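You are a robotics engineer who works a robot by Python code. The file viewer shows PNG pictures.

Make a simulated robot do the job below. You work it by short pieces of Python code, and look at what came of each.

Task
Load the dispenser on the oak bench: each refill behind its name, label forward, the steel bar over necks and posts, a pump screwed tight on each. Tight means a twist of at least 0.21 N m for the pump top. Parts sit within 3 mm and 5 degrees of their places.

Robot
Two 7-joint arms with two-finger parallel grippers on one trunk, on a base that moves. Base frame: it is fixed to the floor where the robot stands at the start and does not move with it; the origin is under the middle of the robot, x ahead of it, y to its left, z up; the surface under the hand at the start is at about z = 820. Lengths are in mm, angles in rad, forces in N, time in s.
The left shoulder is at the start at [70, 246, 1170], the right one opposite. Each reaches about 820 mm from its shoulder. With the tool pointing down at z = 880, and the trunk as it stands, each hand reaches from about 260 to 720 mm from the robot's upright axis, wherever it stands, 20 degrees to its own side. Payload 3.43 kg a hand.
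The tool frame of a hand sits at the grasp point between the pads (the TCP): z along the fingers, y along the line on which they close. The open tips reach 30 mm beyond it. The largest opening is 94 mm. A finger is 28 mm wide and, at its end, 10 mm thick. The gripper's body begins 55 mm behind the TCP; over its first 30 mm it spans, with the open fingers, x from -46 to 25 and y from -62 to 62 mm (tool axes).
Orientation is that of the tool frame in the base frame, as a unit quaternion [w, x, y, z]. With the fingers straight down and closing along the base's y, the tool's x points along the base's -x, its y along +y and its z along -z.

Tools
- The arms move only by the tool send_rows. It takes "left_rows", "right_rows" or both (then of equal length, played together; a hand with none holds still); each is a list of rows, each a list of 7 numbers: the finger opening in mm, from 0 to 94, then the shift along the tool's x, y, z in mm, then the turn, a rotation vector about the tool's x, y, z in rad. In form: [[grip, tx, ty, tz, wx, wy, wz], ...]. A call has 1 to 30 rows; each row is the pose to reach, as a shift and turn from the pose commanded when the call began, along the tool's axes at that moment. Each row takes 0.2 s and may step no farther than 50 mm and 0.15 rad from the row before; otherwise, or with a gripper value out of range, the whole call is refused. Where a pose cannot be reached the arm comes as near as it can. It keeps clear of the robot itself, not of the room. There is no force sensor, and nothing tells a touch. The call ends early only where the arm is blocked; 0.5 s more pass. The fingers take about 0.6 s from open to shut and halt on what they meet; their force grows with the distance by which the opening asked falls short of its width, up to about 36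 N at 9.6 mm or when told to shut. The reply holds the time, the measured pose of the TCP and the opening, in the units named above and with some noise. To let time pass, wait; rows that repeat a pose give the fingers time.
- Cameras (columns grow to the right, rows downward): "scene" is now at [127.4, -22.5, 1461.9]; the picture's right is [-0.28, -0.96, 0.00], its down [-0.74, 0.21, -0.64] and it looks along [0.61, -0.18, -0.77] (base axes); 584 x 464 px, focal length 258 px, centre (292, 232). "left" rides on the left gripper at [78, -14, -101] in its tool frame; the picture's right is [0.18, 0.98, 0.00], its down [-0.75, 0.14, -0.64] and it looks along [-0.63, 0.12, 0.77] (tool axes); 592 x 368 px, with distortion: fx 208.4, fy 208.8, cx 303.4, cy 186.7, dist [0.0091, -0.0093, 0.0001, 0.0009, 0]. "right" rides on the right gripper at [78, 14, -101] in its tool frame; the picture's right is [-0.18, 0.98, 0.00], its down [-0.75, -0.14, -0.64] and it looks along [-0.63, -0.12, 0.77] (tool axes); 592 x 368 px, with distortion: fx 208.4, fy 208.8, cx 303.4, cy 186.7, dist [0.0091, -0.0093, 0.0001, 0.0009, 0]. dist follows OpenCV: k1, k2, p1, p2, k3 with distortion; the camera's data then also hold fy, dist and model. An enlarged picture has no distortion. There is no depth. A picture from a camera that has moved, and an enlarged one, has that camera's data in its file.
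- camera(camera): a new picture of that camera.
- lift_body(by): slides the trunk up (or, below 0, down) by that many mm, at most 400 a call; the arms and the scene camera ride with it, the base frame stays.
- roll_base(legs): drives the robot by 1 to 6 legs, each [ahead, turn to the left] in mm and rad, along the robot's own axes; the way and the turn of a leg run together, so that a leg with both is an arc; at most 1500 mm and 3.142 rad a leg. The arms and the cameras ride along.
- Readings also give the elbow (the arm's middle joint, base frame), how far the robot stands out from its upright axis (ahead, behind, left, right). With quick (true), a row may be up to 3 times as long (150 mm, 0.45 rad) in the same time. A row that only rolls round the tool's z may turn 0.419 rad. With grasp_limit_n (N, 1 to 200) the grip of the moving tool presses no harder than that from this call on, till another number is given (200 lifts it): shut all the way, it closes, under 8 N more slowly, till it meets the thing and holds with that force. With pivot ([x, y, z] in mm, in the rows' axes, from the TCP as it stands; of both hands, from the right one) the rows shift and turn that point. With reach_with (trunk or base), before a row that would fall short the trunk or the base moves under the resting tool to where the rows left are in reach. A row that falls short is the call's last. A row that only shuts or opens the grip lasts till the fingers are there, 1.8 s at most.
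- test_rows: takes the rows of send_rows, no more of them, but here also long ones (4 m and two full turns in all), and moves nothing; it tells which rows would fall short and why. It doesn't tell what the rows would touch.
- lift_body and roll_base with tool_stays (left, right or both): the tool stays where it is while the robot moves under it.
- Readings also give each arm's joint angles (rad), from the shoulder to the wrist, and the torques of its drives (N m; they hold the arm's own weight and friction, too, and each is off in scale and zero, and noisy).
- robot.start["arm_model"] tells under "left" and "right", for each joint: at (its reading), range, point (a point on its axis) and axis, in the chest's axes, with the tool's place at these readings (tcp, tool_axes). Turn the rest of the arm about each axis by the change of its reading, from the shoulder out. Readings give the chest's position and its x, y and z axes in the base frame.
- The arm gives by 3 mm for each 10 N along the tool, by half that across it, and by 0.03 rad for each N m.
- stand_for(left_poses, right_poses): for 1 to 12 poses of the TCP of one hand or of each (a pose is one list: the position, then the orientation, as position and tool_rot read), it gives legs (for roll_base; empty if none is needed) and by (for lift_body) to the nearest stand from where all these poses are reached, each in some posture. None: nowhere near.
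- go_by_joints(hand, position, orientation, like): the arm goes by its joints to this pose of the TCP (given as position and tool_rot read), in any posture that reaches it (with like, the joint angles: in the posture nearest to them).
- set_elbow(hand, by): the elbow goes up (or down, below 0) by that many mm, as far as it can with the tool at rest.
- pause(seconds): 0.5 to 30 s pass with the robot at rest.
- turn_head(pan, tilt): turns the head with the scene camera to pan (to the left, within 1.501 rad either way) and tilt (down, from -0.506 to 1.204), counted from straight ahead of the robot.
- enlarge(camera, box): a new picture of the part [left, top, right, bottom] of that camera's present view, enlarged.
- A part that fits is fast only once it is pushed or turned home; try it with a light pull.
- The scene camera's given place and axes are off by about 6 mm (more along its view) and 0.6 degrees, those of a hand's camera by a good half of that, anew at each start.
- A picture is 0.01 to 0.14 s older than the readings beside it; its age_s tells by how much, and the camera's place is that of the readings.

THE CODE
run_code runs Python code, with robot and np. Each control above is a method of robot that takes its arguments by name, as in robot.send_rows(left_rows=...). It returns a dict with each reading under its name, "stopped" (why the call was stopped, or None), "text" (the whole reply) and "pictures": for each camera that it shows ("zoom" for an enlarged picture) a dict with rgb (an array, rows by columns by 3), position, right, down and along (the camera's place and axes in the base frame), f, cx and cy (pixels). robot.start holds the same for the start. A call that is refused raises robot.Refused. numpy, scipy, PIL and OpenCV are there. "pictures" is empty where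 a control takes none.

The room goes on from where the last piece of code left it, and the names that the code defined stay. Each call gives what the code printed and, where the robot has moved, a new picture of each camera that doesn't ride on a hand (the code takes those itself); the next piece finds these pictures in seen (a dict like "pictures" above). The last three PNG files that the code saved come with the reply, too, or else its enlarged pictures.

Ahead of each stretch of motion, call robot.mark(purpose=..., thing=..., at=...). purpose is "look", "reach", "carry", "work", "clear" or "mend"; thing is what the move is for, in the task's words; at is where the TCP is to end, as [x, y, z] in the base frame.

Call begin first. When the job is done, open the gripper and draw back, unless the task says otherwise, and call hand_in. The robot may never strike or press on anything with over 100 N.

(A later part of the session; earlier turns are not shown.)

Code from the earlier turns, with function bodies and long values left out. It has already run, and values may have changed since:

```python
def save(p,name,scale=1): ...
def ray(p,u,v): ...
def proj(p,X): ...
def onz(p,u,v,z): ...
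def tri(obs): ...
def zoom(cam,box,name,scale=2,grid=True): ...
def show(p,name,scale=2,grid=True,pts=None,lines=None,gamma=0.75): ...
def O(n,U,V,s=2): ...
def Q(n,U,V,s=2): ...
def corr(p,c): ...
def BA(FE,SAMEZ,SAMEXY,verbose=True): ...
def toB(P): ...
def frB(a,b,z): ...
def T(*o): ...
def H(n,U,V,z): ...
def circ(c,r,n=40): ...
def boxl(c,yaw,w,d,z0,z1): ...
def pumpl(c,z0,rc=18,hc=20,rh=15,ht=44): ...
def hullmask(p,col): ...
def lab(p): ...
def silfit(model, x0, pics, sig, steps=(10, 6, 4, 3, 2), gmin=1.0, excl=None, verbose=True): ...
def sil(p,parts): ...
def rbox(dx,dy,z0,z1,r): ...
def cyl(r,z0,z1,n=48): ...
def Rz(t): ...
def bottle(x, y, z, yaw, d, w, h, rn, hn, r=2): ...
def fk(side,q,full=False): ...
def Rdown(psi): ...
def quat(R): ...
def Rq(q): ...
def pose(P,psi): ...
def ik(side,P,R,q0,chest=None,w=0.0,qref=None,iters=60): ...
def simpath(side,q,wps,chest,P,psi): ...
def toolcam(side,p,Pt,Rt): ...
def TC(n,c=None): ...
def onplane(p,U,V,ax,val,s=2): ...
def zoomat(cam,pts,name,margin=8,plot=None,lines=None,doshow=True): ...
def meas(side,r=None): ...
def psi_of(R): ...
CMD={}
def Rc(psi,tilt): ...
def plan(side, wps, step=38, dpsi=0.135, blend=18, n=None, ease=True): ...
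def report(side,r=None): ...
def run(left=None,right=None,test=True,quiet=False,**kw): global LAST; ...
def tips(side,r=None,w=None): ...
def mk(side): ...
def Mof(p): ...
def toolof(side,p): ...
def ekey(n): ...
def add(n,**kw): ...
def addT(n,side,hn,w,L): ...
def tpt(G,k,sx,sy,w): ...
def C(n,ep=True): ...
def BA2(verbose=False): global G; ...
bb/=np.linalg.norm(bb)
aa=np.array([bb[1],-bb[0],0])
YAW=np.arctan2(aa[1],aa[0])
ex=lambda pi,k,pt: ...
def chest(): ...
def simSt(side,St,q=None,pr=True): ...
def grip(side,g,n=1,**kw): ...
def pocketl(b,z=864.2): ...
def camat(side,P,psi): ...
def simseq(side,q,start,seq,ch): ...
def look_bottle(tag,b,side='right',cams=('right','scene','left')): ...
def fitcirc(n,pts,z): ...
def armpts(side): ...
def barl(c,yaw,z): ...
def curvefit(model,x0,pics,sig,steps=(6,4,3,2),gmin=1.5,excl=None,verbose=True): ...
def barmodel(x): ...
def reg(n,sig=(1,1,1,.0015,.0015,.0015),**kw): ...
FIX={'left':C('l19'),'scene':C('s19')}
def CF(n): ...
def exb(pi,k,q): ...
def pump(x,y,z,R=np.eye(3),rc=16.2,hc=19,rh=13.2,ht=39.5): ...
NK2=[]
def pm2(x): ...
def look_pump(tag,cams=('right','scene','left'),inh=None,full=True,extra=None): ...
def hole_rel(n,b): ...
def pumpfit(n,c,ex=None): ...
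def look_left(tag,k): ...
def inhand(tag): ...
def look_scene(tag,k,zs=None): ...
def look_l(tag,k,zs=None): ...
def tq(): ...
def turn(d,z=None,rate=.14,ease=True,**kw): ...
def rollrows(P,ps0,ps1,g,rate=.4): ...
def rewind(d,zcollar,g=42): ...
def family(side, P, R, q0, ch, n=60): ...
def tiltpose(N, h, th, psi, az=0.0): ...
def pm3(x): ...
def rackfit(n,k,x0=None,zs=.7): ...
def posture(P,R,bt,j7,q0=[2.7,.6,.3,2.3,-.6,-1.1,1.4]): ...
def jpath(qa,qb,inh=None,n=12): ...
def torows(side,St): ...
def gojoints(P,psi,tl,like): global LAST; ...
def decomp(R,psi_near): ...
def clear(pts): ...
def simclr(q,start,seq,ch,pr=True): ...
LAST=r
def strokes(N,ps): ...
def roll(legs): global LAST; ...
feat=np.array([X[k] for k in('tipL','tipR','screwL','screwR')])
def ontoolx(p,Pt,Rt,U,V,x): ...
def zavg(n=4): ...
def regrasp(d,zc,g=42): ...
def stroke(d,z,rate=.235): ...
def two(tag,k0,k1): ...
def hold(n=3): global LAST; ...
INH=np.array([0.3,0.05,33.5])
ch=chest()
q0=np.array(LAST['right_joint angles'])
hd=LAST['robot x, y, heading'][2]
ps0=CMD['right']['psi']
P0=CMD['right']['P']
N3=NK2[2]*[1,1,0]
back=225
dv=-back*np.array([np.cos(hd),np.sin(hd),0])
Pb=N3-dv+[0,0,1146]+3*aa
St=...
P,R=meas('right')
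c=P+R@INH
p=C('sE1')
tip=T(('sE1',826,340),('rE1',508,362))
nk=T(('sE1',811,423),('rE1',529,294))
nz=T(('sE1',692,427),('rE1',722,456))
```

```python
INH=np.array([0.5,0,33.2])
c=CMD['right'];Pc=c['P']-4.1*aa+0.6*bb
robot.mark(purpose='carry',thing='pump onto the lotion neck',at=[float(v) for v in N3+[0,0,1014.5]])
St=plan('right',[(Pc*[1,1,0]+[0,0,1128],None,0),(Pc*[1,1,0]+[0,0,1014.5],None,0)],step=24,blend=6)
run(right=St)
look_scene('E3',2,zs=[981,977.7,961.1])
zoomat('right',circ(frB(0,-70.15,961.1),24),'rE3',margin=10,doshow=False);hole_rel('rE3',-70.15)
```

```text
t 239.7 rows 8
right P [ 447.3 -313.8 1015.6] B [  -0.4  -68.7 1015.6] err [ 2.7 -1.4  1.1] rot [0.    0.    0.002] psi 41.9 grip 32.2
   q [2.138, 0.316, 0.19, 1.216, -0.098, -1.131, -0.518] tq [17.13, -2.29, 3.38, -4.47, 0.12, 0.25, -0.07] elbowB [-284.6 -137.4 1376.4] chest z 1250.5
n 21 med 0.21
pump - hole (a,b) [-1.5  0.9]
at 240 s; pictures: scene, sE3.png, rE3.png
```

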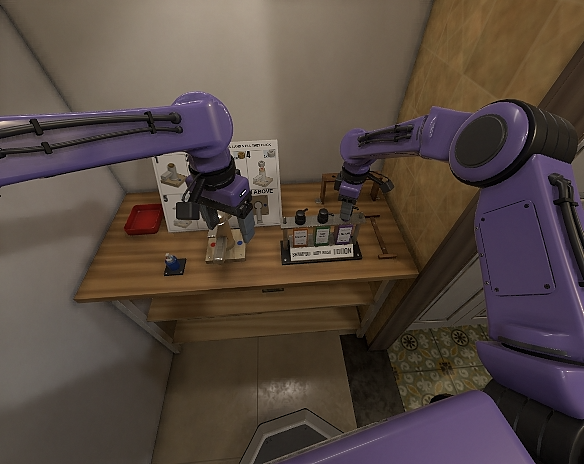

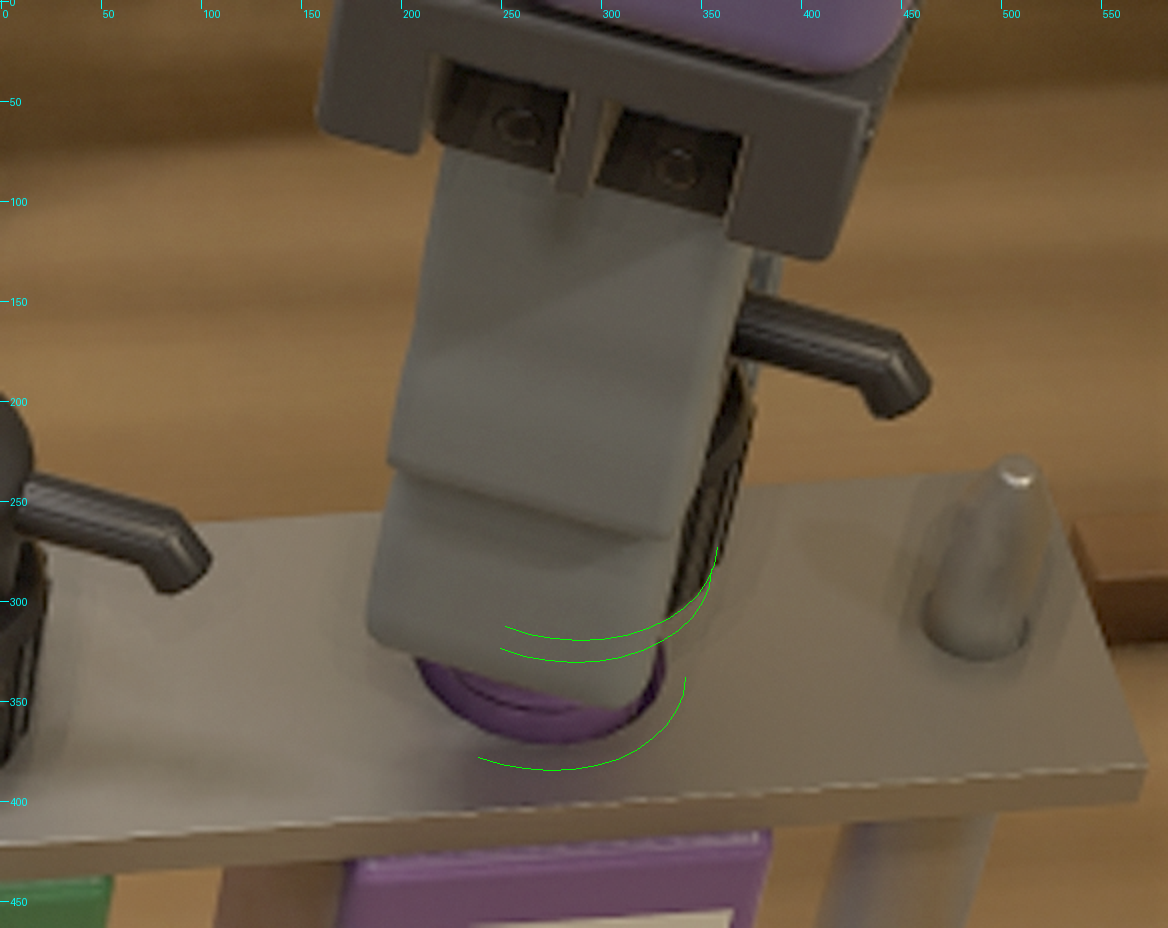

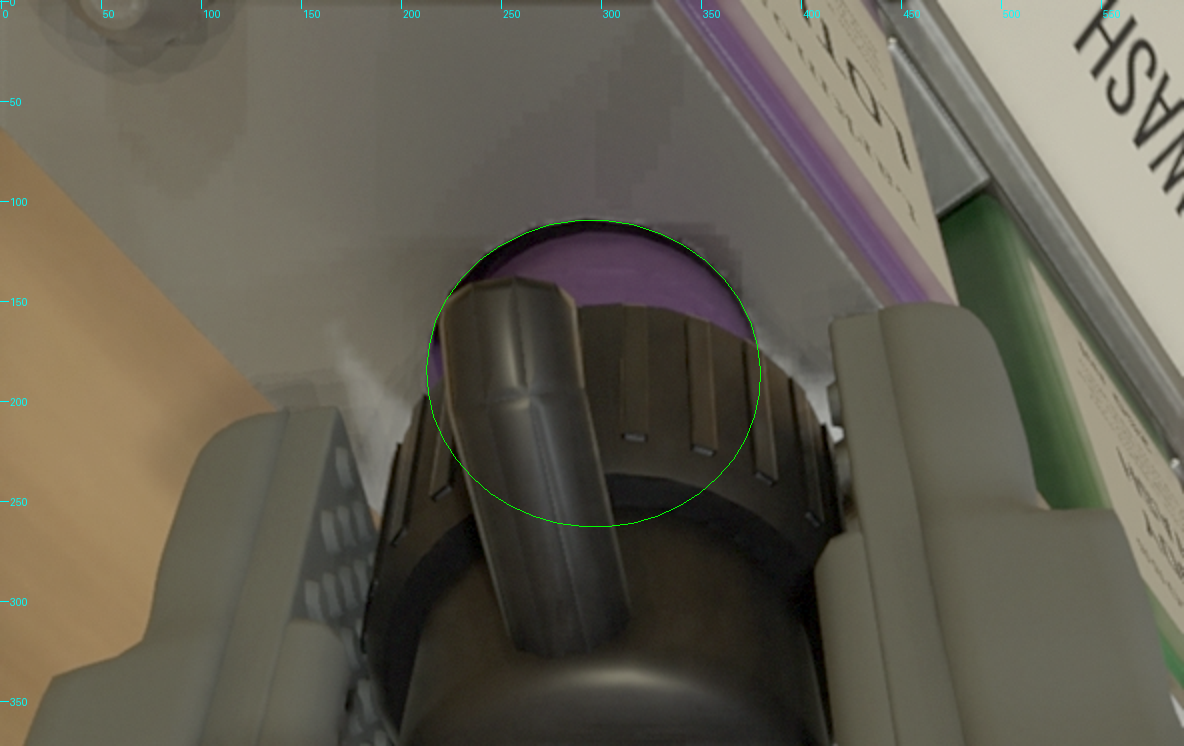

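```python
c=CMD['right'];Pc=c['P']+0.95*aa-0.1*bb
robot.mark(purpose='carry',thing='pump onto the lotion neck',at=[float(v) for v in N3+[0,0,1003.5]])
St=np.array([np.r_[Pc[:2],z,c['psi'],0,0,0] for z in(1013.5,1011,1007.5,1004,1002)])
run(right=St);tq()
inhand('E4');look_scene('E4',2,zs=[977.7,971,961.1])
zoomat('right',circ(frB(0,-70.15,961.1),24),'rE5',margin=10,doshow=False);hole_rel('rE5',-70.15)
```

```text
t 241.2 rows 5
right P [ 447.9 -316.1 1004.8] B [   1.   -70.6 1004.8] err [ 2.4 -3.3  2.8] rot [0.    0.    0.002] psi 41.9 grip 32.2
   q [2.107, 0.314, 0.194, 1.199, -0.101, -1.114, -0.529] tq [16.6, -1.53, 3.41, -4.65, 0.2, 0.13, -0.09] elbowB [-280.2 -133.2 1362.6] chest z 1250.5
psi 41.8 z 1004.8 (cmd 1002.0) lag 0.0020 tq7 -0.09 j7 -0.53 j6 -1.11 grip 32.2 tq1 16.6 B [  1.  -70.6] elbow [-280.2 -133.2 1362.6]
in hand [ 1.6  0.2 32. ] tool z 1002.2
n 23 med 0.78
pump - hole (a,b) [-0.9  1.5]
at 241 s; pictures: scene, rE4.png, sE4.png, rE5.png
```

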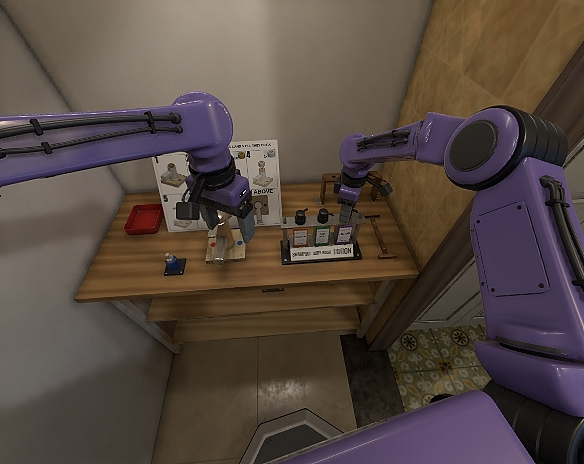

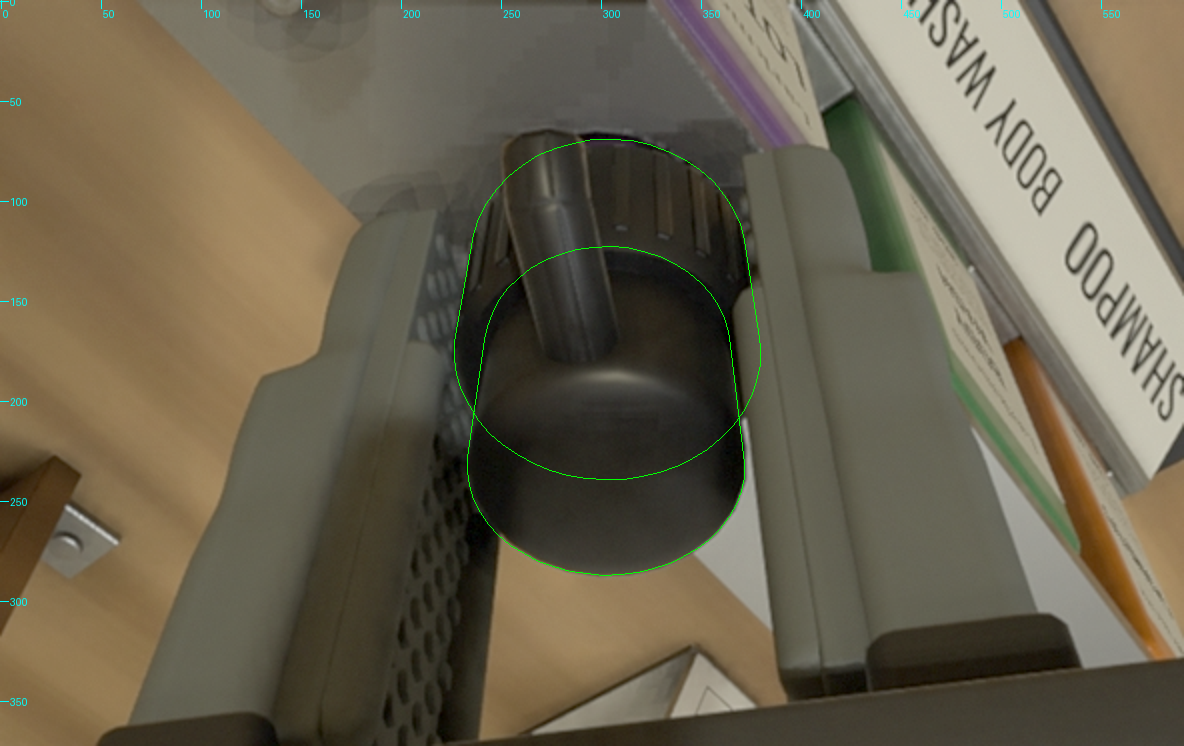

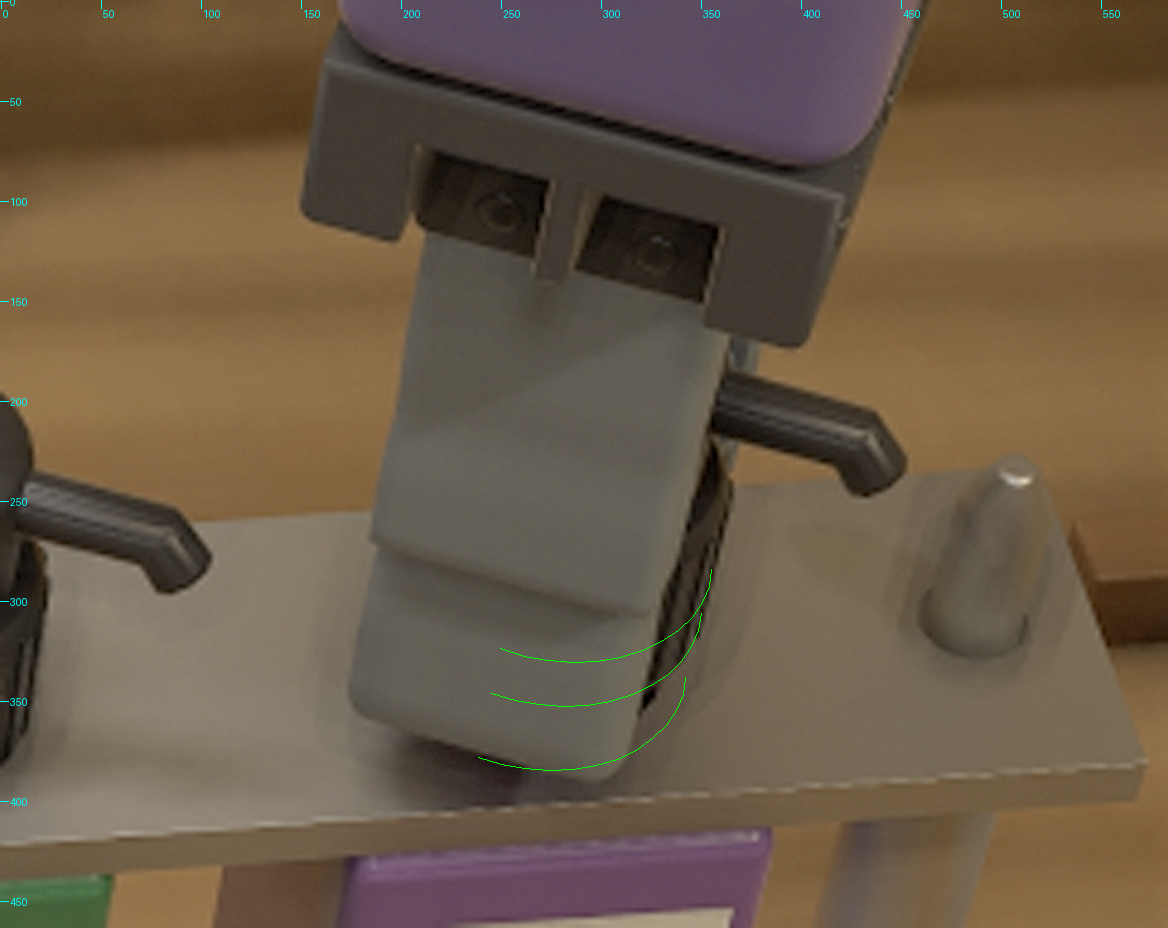

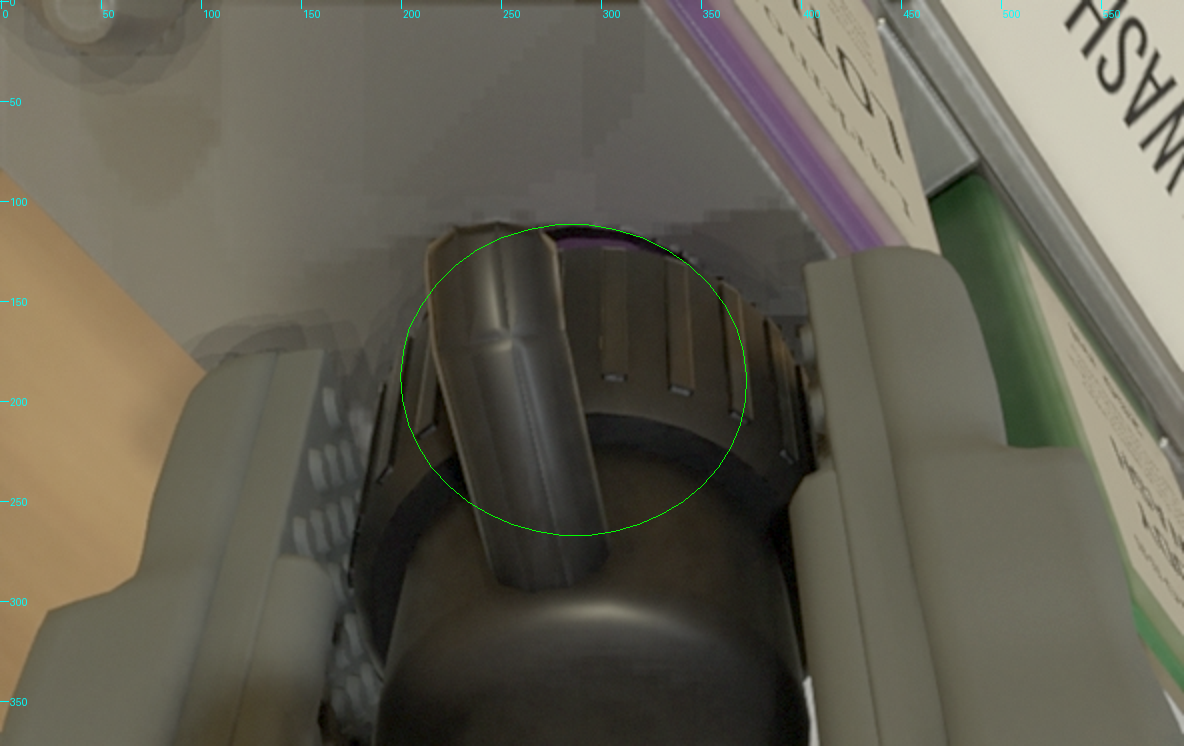

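```python
robot.mark(purpose='work',thing='screw the pump onto the lotion',at=[float(v) for v in N3+[0,0,1001]])
TOT=0
turn(3.65,z=1000.3);TOT+=3.65
inhand('E6');two('E6',1,2)
```

```text
psi -167.3 z 1002.7 (cmd 1000.3) lag 0.0007 tq7 0.02 j7 2.67 j6 -1.14 grip 32.2 tq1 16.7 B [  1.8 -68.6] elbow [-287.   -23.3 1359.3]
in hand [ 1.1  0.1 32.5] tool z 1002.2
at 247 s; pictures: scene, rE6.png, sE6.png
```

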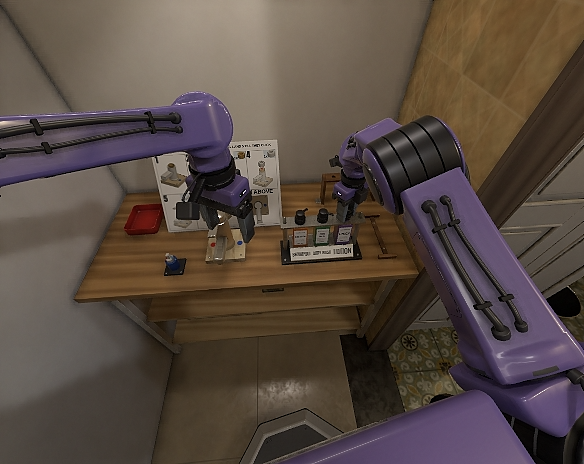

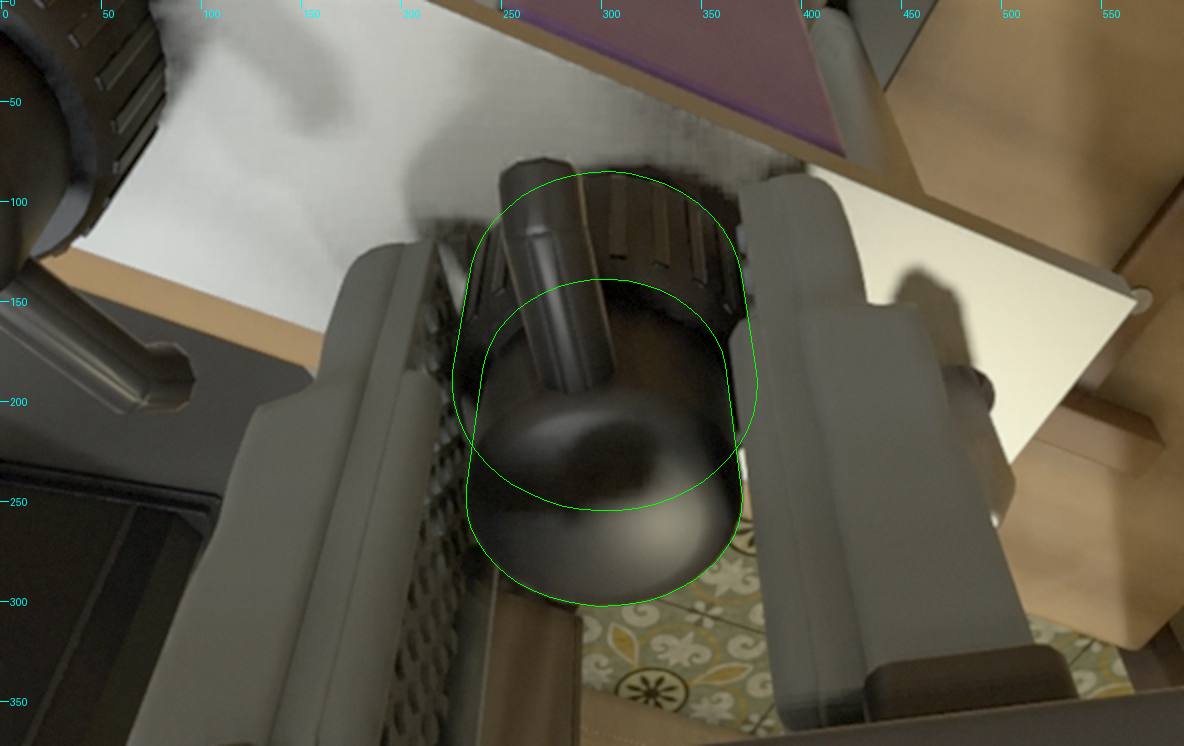

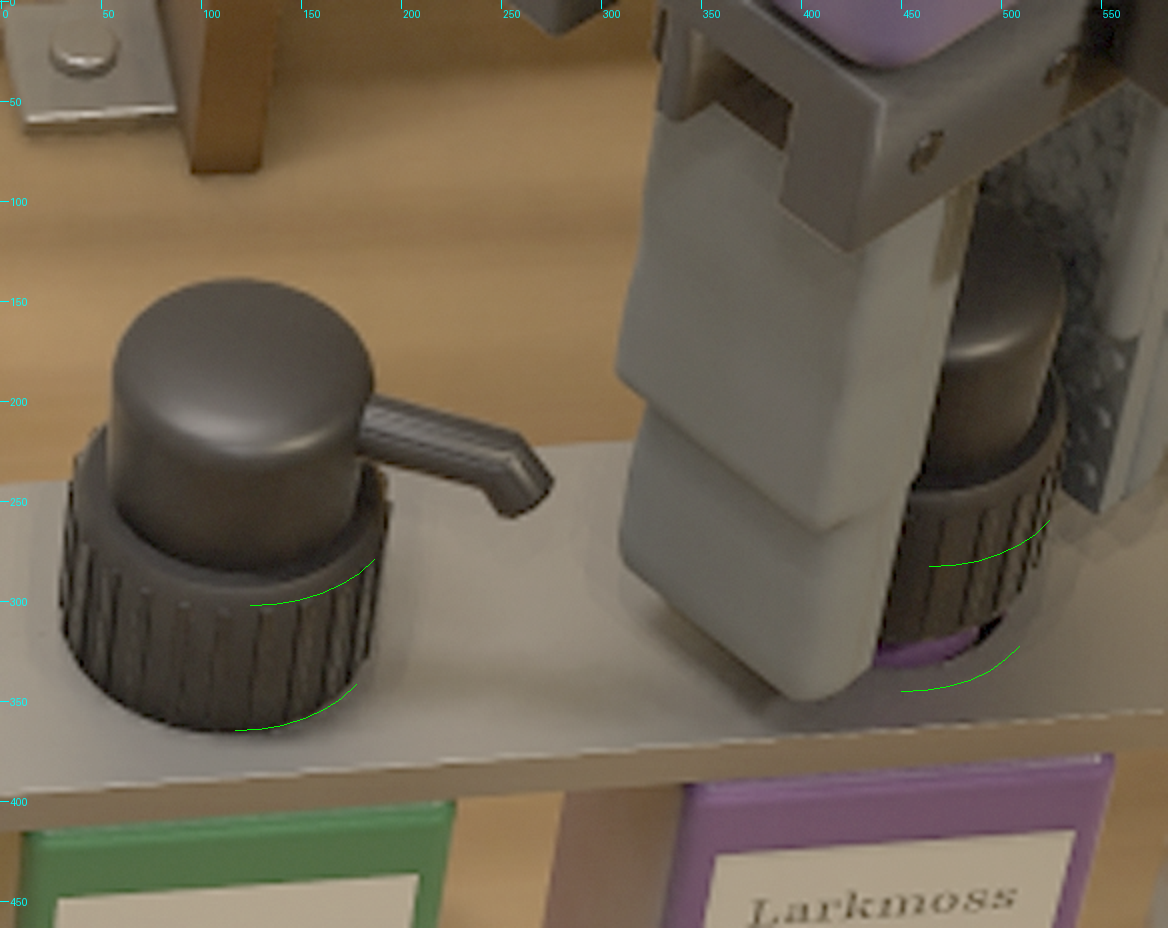

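```python
robot.mark(purpose='work',thing='take the lotion pump anew and screw it on',at=[float(v) for v in N3+[0,0,999]])
St=regrasp(2*np.pi,968.8,g=41);simSt('right',St)
run(right=St,grasp_limit_n=26)
assert 30<LAST['right_grip_width']<34
stroke(2*np.pi,998.4);TOT+=2*np.pi
inhand('E8');two('E8',1,2)
```

```text
q end [ 1.8   0.72  1.    1.23 -0.82 -1.48 -2.7 ] maxerr 0.0 elbow b range -226.5 -29.3 end [-282.7 -226.5 1288.6] j1max 2.21
t 254.1 rows 25
right P [ 449.2 -314.4 1003.1] B [   1.6  -68.6 1003.1] err [ 3.7 -1.6  0.8] rot [-0.0002  0.002  -0.0013] psi -167.4 grip 32.2
   q [1.934, 0.62, 0.738, 1.196, -0.644, -1.365, -2.812] tq [17.13, -1.64, 8.04, -2.67, 0.16, 0.22, -0.06] elbowB [-279.  -202.4 1312.6] chest z 1247.9
psi -167.3 z 999.2 (cmd 998.4) lag 0.0007 tq7 0.05 j7 2.67 j6 -1.13 grip 32.2 tq1 17.4 B [  1.7 -67.2] elbow [-283.   -25.8 1361. ]
in hand [ 0.8  0.2 32. ] tool z 999.6
at 260 s; pictures: scene, rE8.png, sE8.png
```

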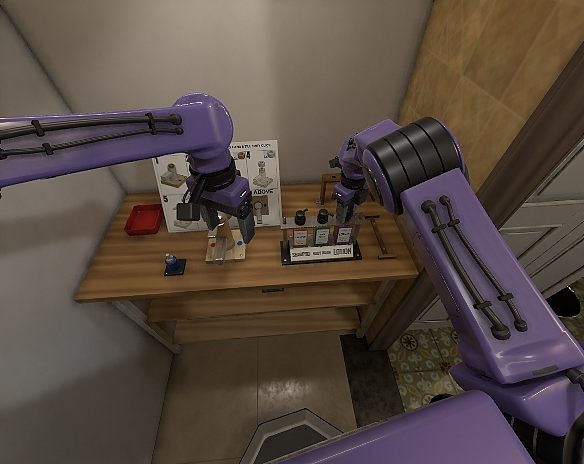

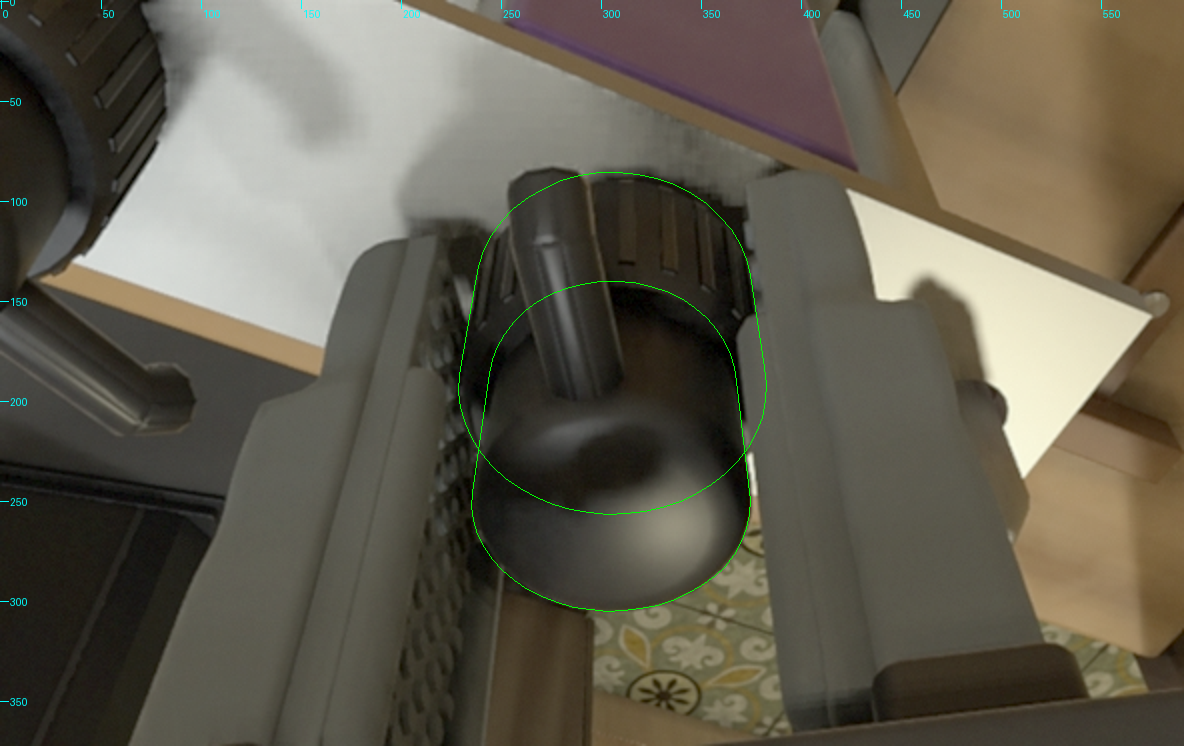

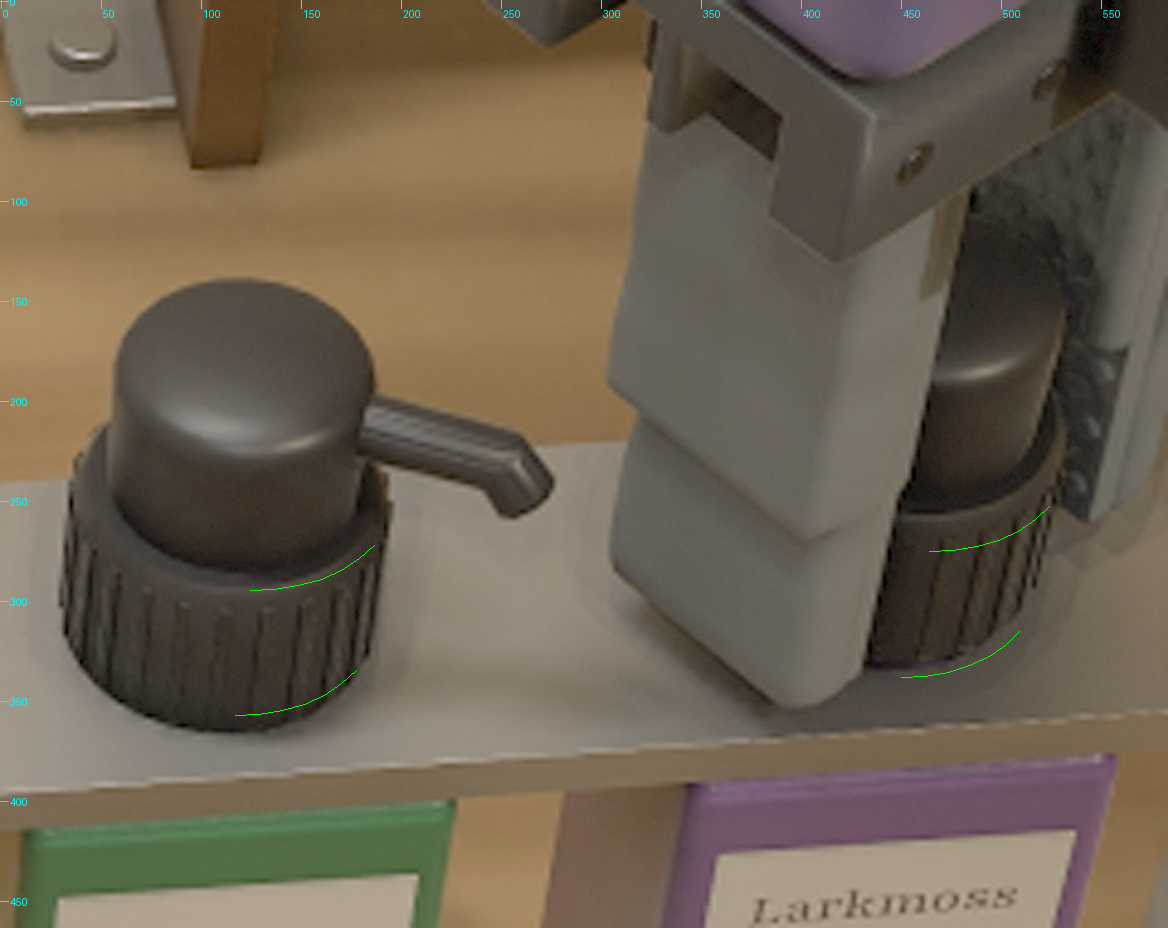

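```python
robot.mark(purpose='work',thing='take the lotion pump anew and screw it on',at=[float(v) for v in N3+[0,0,996]])
run(right=regrasp(2*np.pi,966.0,g=41),grasp_limit_n=26)
assert 30<LAST['right_grip_width']<34
stroke(2*np.pi,995.9);TOT+=2*np.pi;print(np.degrees(TOT))
inhand('E9');two('E9',1,2)
```

```text
t 266.6 rows 25
right P [ 448.5 -314.8 1001.5] B [   1.1  -69.2 1001.5] err [ 3. -2.  2.] rot [-0.0004  0.004  -0.0013] psi -167.4 grip 32.2
   q [1.922, 0.618, 0.742, 1.187, -0.648, -1.358, -2.815] tq [17.44, -2.13, 7.93, -2.66, 0.18, 0.14, -0.03] elbowB [-277.6 -203.9 1316.5] chest z 1249.9
psi -167.3 z 998.1 (cmd 995.9) lag -0.0013 tq7 0.05 j7 2.66 j6 -1.12 grip 32.2 tq1 16.4 B [  1.5 -68.8] elbow [-283.2  -26.5 1360.8]
929.1295952227504
in hand [-0.8  0.1 34.3] tool z 997.4
at 273 s; pictures: scene, rE9.png, sE9.png
```

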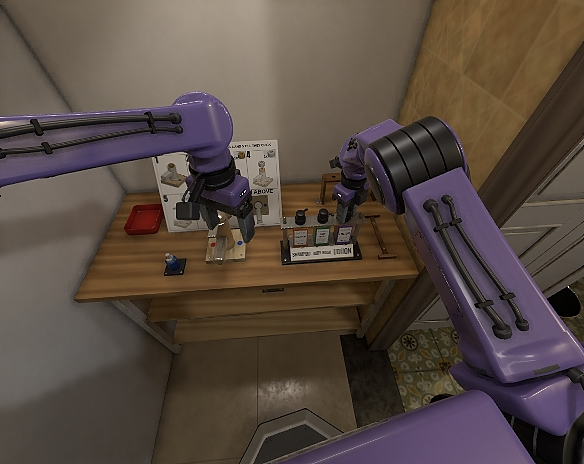

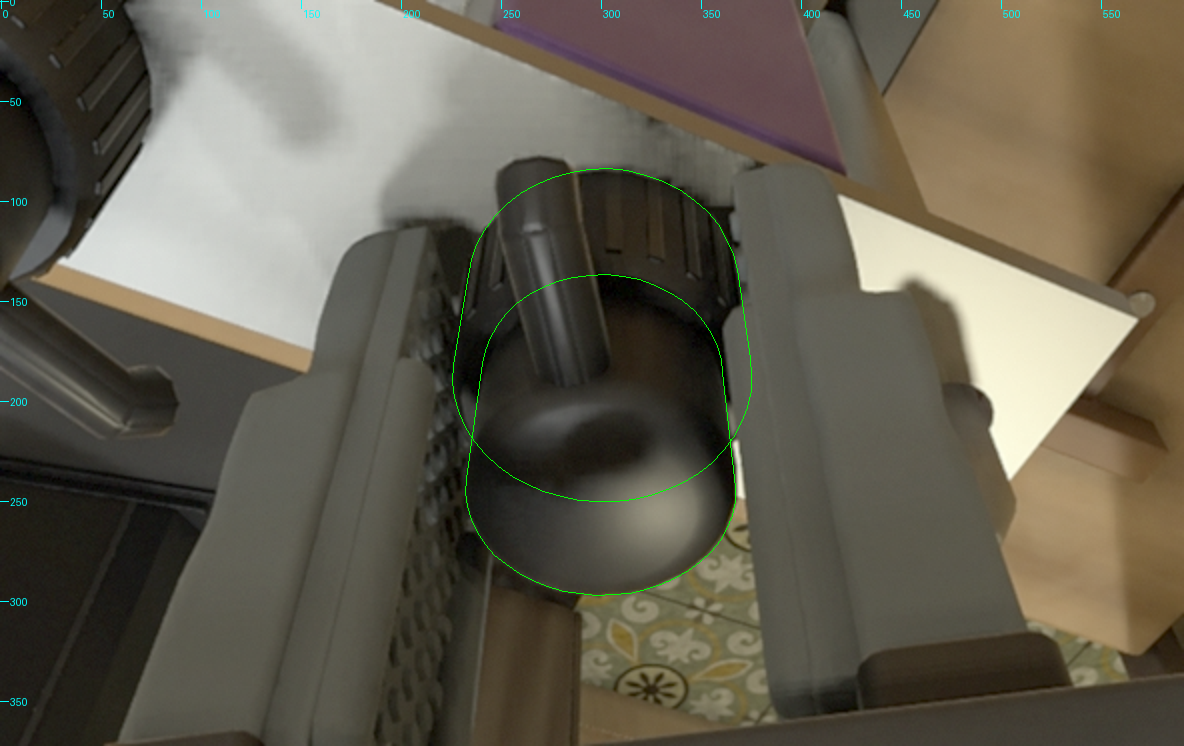

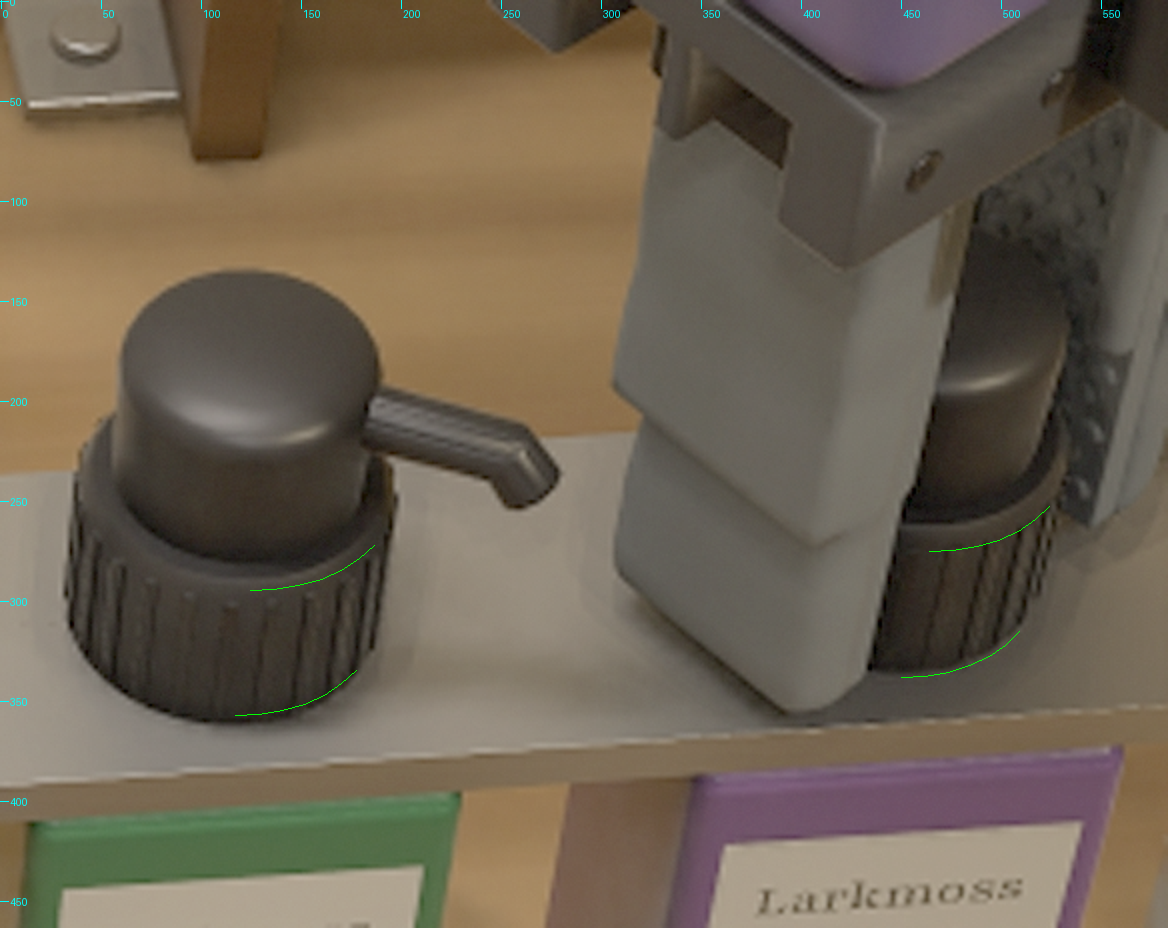

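```python
robot.mark(purpose='work',thing='take the lotion pump anew and screw it tight',at=[float(v) for v in N3+[0,0,995.5]])
run(right=regrasp(np.pi+.35,963.2,g=41),grasp_limit_n=35)
assert 30<LAST['right_grip_width']<34
zoom('right',[215,110,400,240],'rF0',grid=False)
t7,lag=stroke(2.7,995.0,rate=.2);TOT+=2.7;print(np.degrees(TOT))
zoom('right',[215,110,400,240],'rF1',grid=False);two('F1',1,2)
```

```text
t 277.5 rows 18
right P [ 448.7 -314.3  998.4] B [  1.1 -68.7 998.4] err [ 3.2 -1.5  1.7] rot [-0.0008 -0.0044  0.0003] psi 32.8 grip 31.3
   q [2.096, 0.312, 0.192, 1.199, -0.106, -1.096, -0.37] tq [17.43, -1.76, 3.61, -4.3, 0.24, 0.12, -0.06] elbowB [-277.8 -133.2 1365. ] chest z 1249.0
psi -121.9 z 995.7 (cmd 995.0) lag 0.0044 tq7 0.17 j7 1.94 j6 -1.08 grip 31.6 tq1 16.8 B [  0.6 -70.1] elbow [-284.2  -44.1 1364.8]
1083.8281999080725
at 281 s; pictures: scene, rF0.png, rF1.png, sF1.png
```

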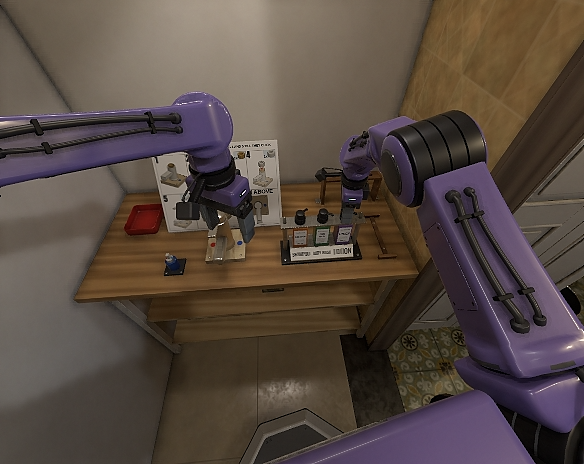

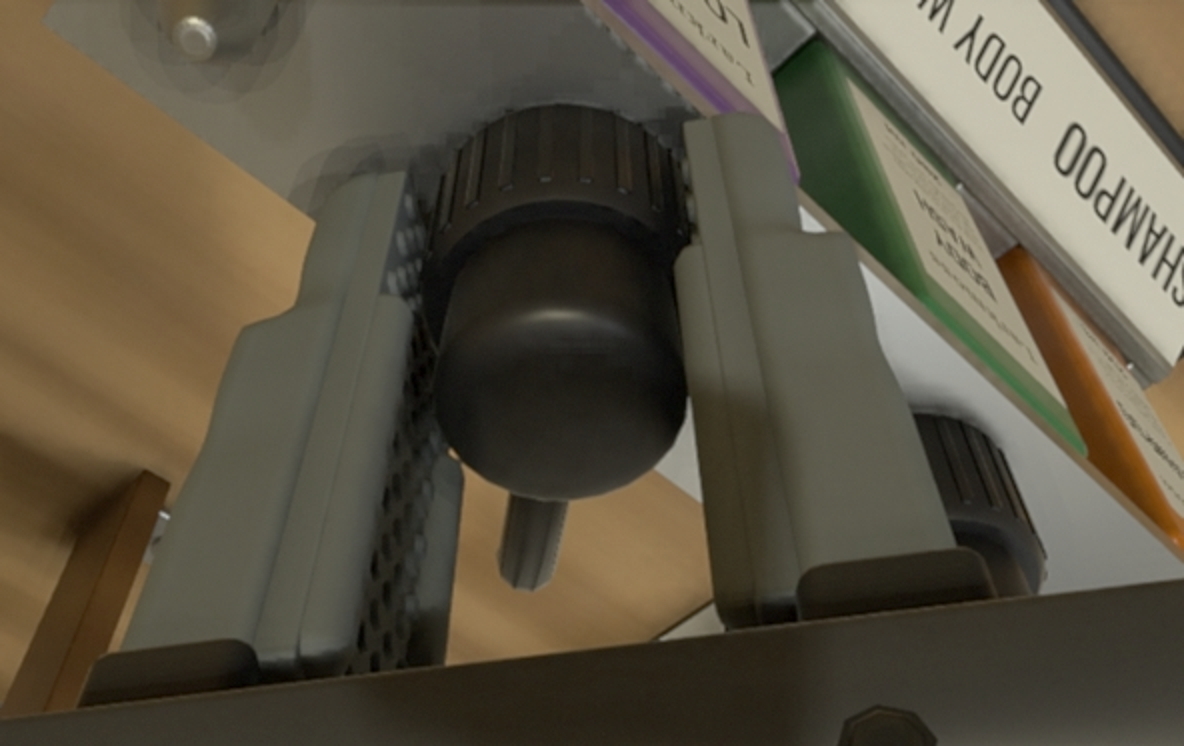

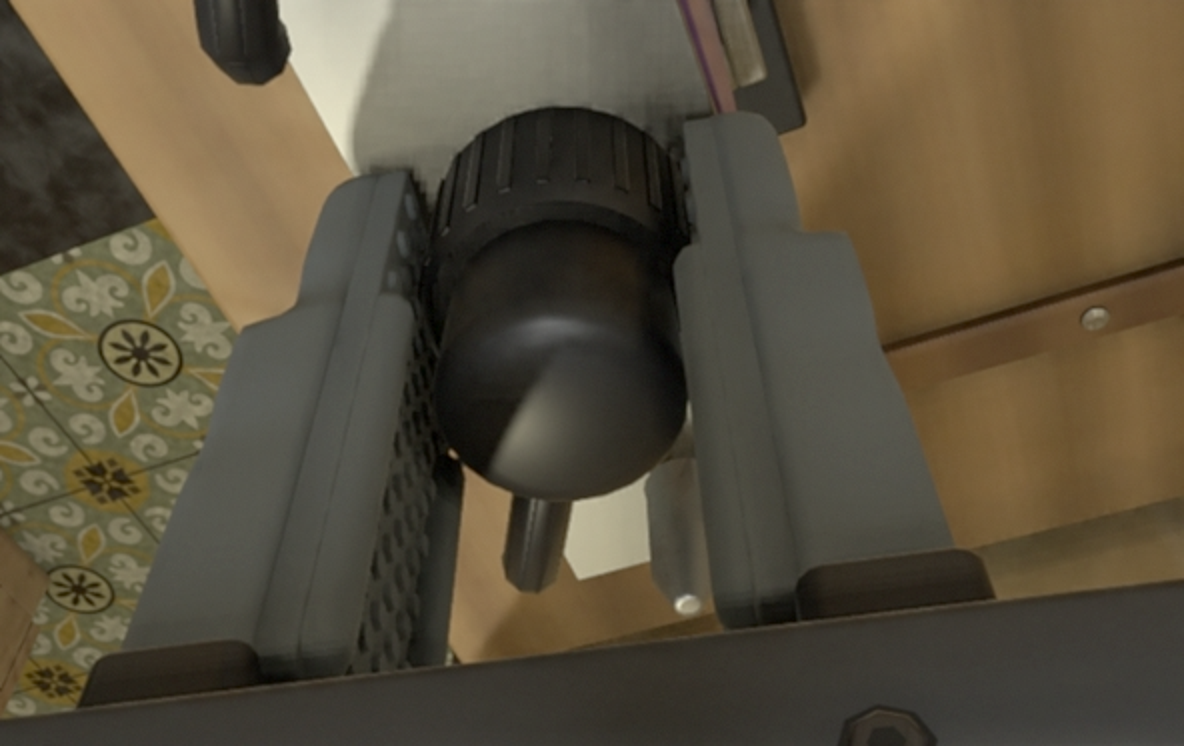

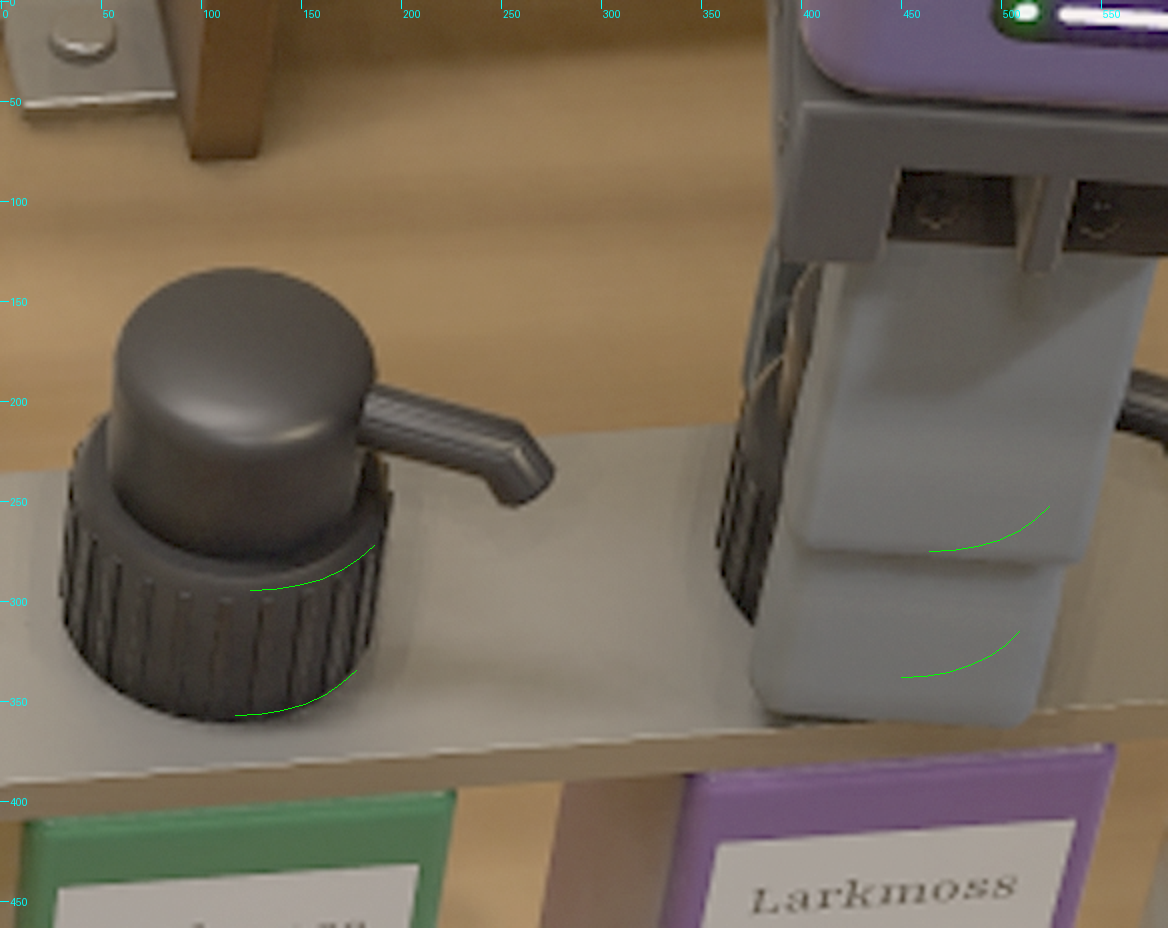

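```python
robot.mark(purpose='work',thing='tighten the lotion pump',at=[float(v) for v in N3+[0,0,995.5]])
t7,lag=turn(.3,z=995.0,rate=.08,ease=False);TOT+=.3;print(np.degrees(TOT))
zoom('right',[215,110,400,240],'rF2',grid=False)
hold(2)
```

```text
psi -139.1 z 996.8 (cmd 995.0) lag 0.0232 tq7 0.98 j7 2.19 j6 -1.09 grip 31.5 tq1 16.2 B [  2.2 -68.9] elbow [-283.7  -37.2 1364.4]
1101.0169337619973
psi -139.1 z 996.8 (cmd 995.0) lag 0.0188 tq7 0.86 j7 2.20 j6 -1.09 grip 31.5 tq1 16.4 B [  2.2 -68.9] elbow [-283.7  -37.2 1364.4]
psi -139.1 z 996.8 (cmd 995.0) lag 0.0150 tq7 0.86 j7 2.20 j6 -1.09 grip 31.5 tq1 16.2 B [  2.2 -68.8] elbow [-283.7  -37.2 1364.4]
mean [0.86       0.01690256]
at 284 s; pictures: scene, rF2.png
```

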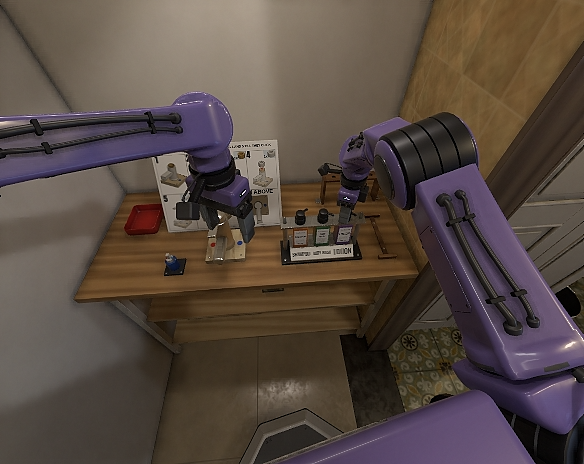

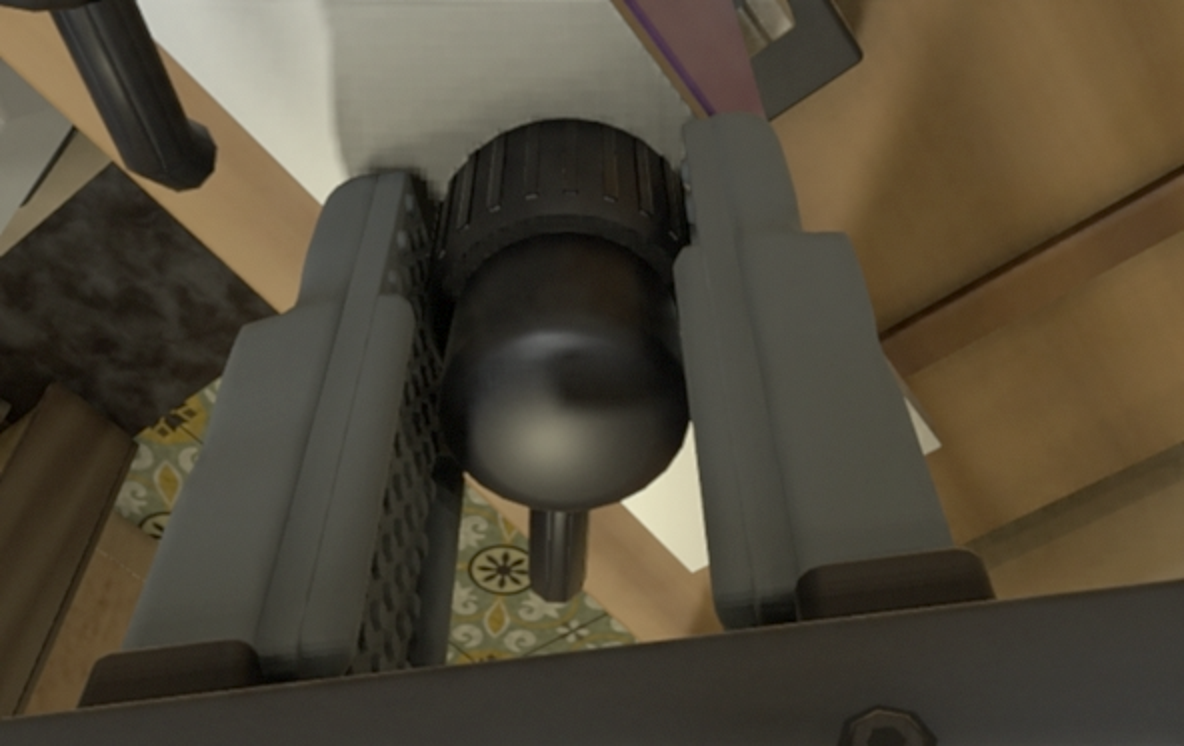

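```python
c=CMD['right'];P0=c['P'].copy();Pe=P0*[1,1,0]-25*aa+[0,0,1150]
robot.mark(purpose='clear',thing='lotion pump and dispenser',at=[float(v) for v in Pe])
s0=np.r_[P0,c['psi'],42,0,0];CMD['right']['g']=42
St=plan('right',[(P0*[1,1,0]+[0,0,1052],None,42),(Pe,None,70)],step=32,blend=8)
for s in St: print(toB(s[:3]),round(s[4]))
run(right=np.r_[[s0],St],grasp_limit_n=35)
zoomat('scene',np.r_[feat,circ(NK2[0]+[0,0,40],20),circ(NK2[2]+[0,0,40],20)],'sG1',margin=5,doshow=False);p=C('sG1');show(p,'sG1',pts=feat,grid=False)
r=robot.camera(camera='right');show(r['pictures']['right'],'now_right',grid=False)
```

```text
[  -2.4  -68.4 1005.5] 42
[  -2.4  -68.4 1026.6] 42
[  -4.2  -68.4 1058. ] 44
[ -11.8  -68.4 1088.7] 52
[ -19.6  -68.4 1119.4] 61
[ -24.8  -68.4 1139.8] 67
[ -27.4  -68.4 1150. ] 70
t 286.0 rows 8
right P [ 425.4 -306.3 1150.7] B [ -23.5  -69.5 1150.7] err [ 3.3 -2.4  0.7] rot [-0.0005 -0.0044 -0.0021] psi -139.2 grip 70.4
   q [2.421, -0.105, -0.33, 1.326, 0.709, -1.365, 2.33] tq [16.42, -0.9, -2.78, -5.51, 0.23, 0.16, 0.01] elbowB [-339.6  -41.2 1449.2] chest z 1250.3
at 286 s; pictures: scene, sG1.png, now_right.png
```

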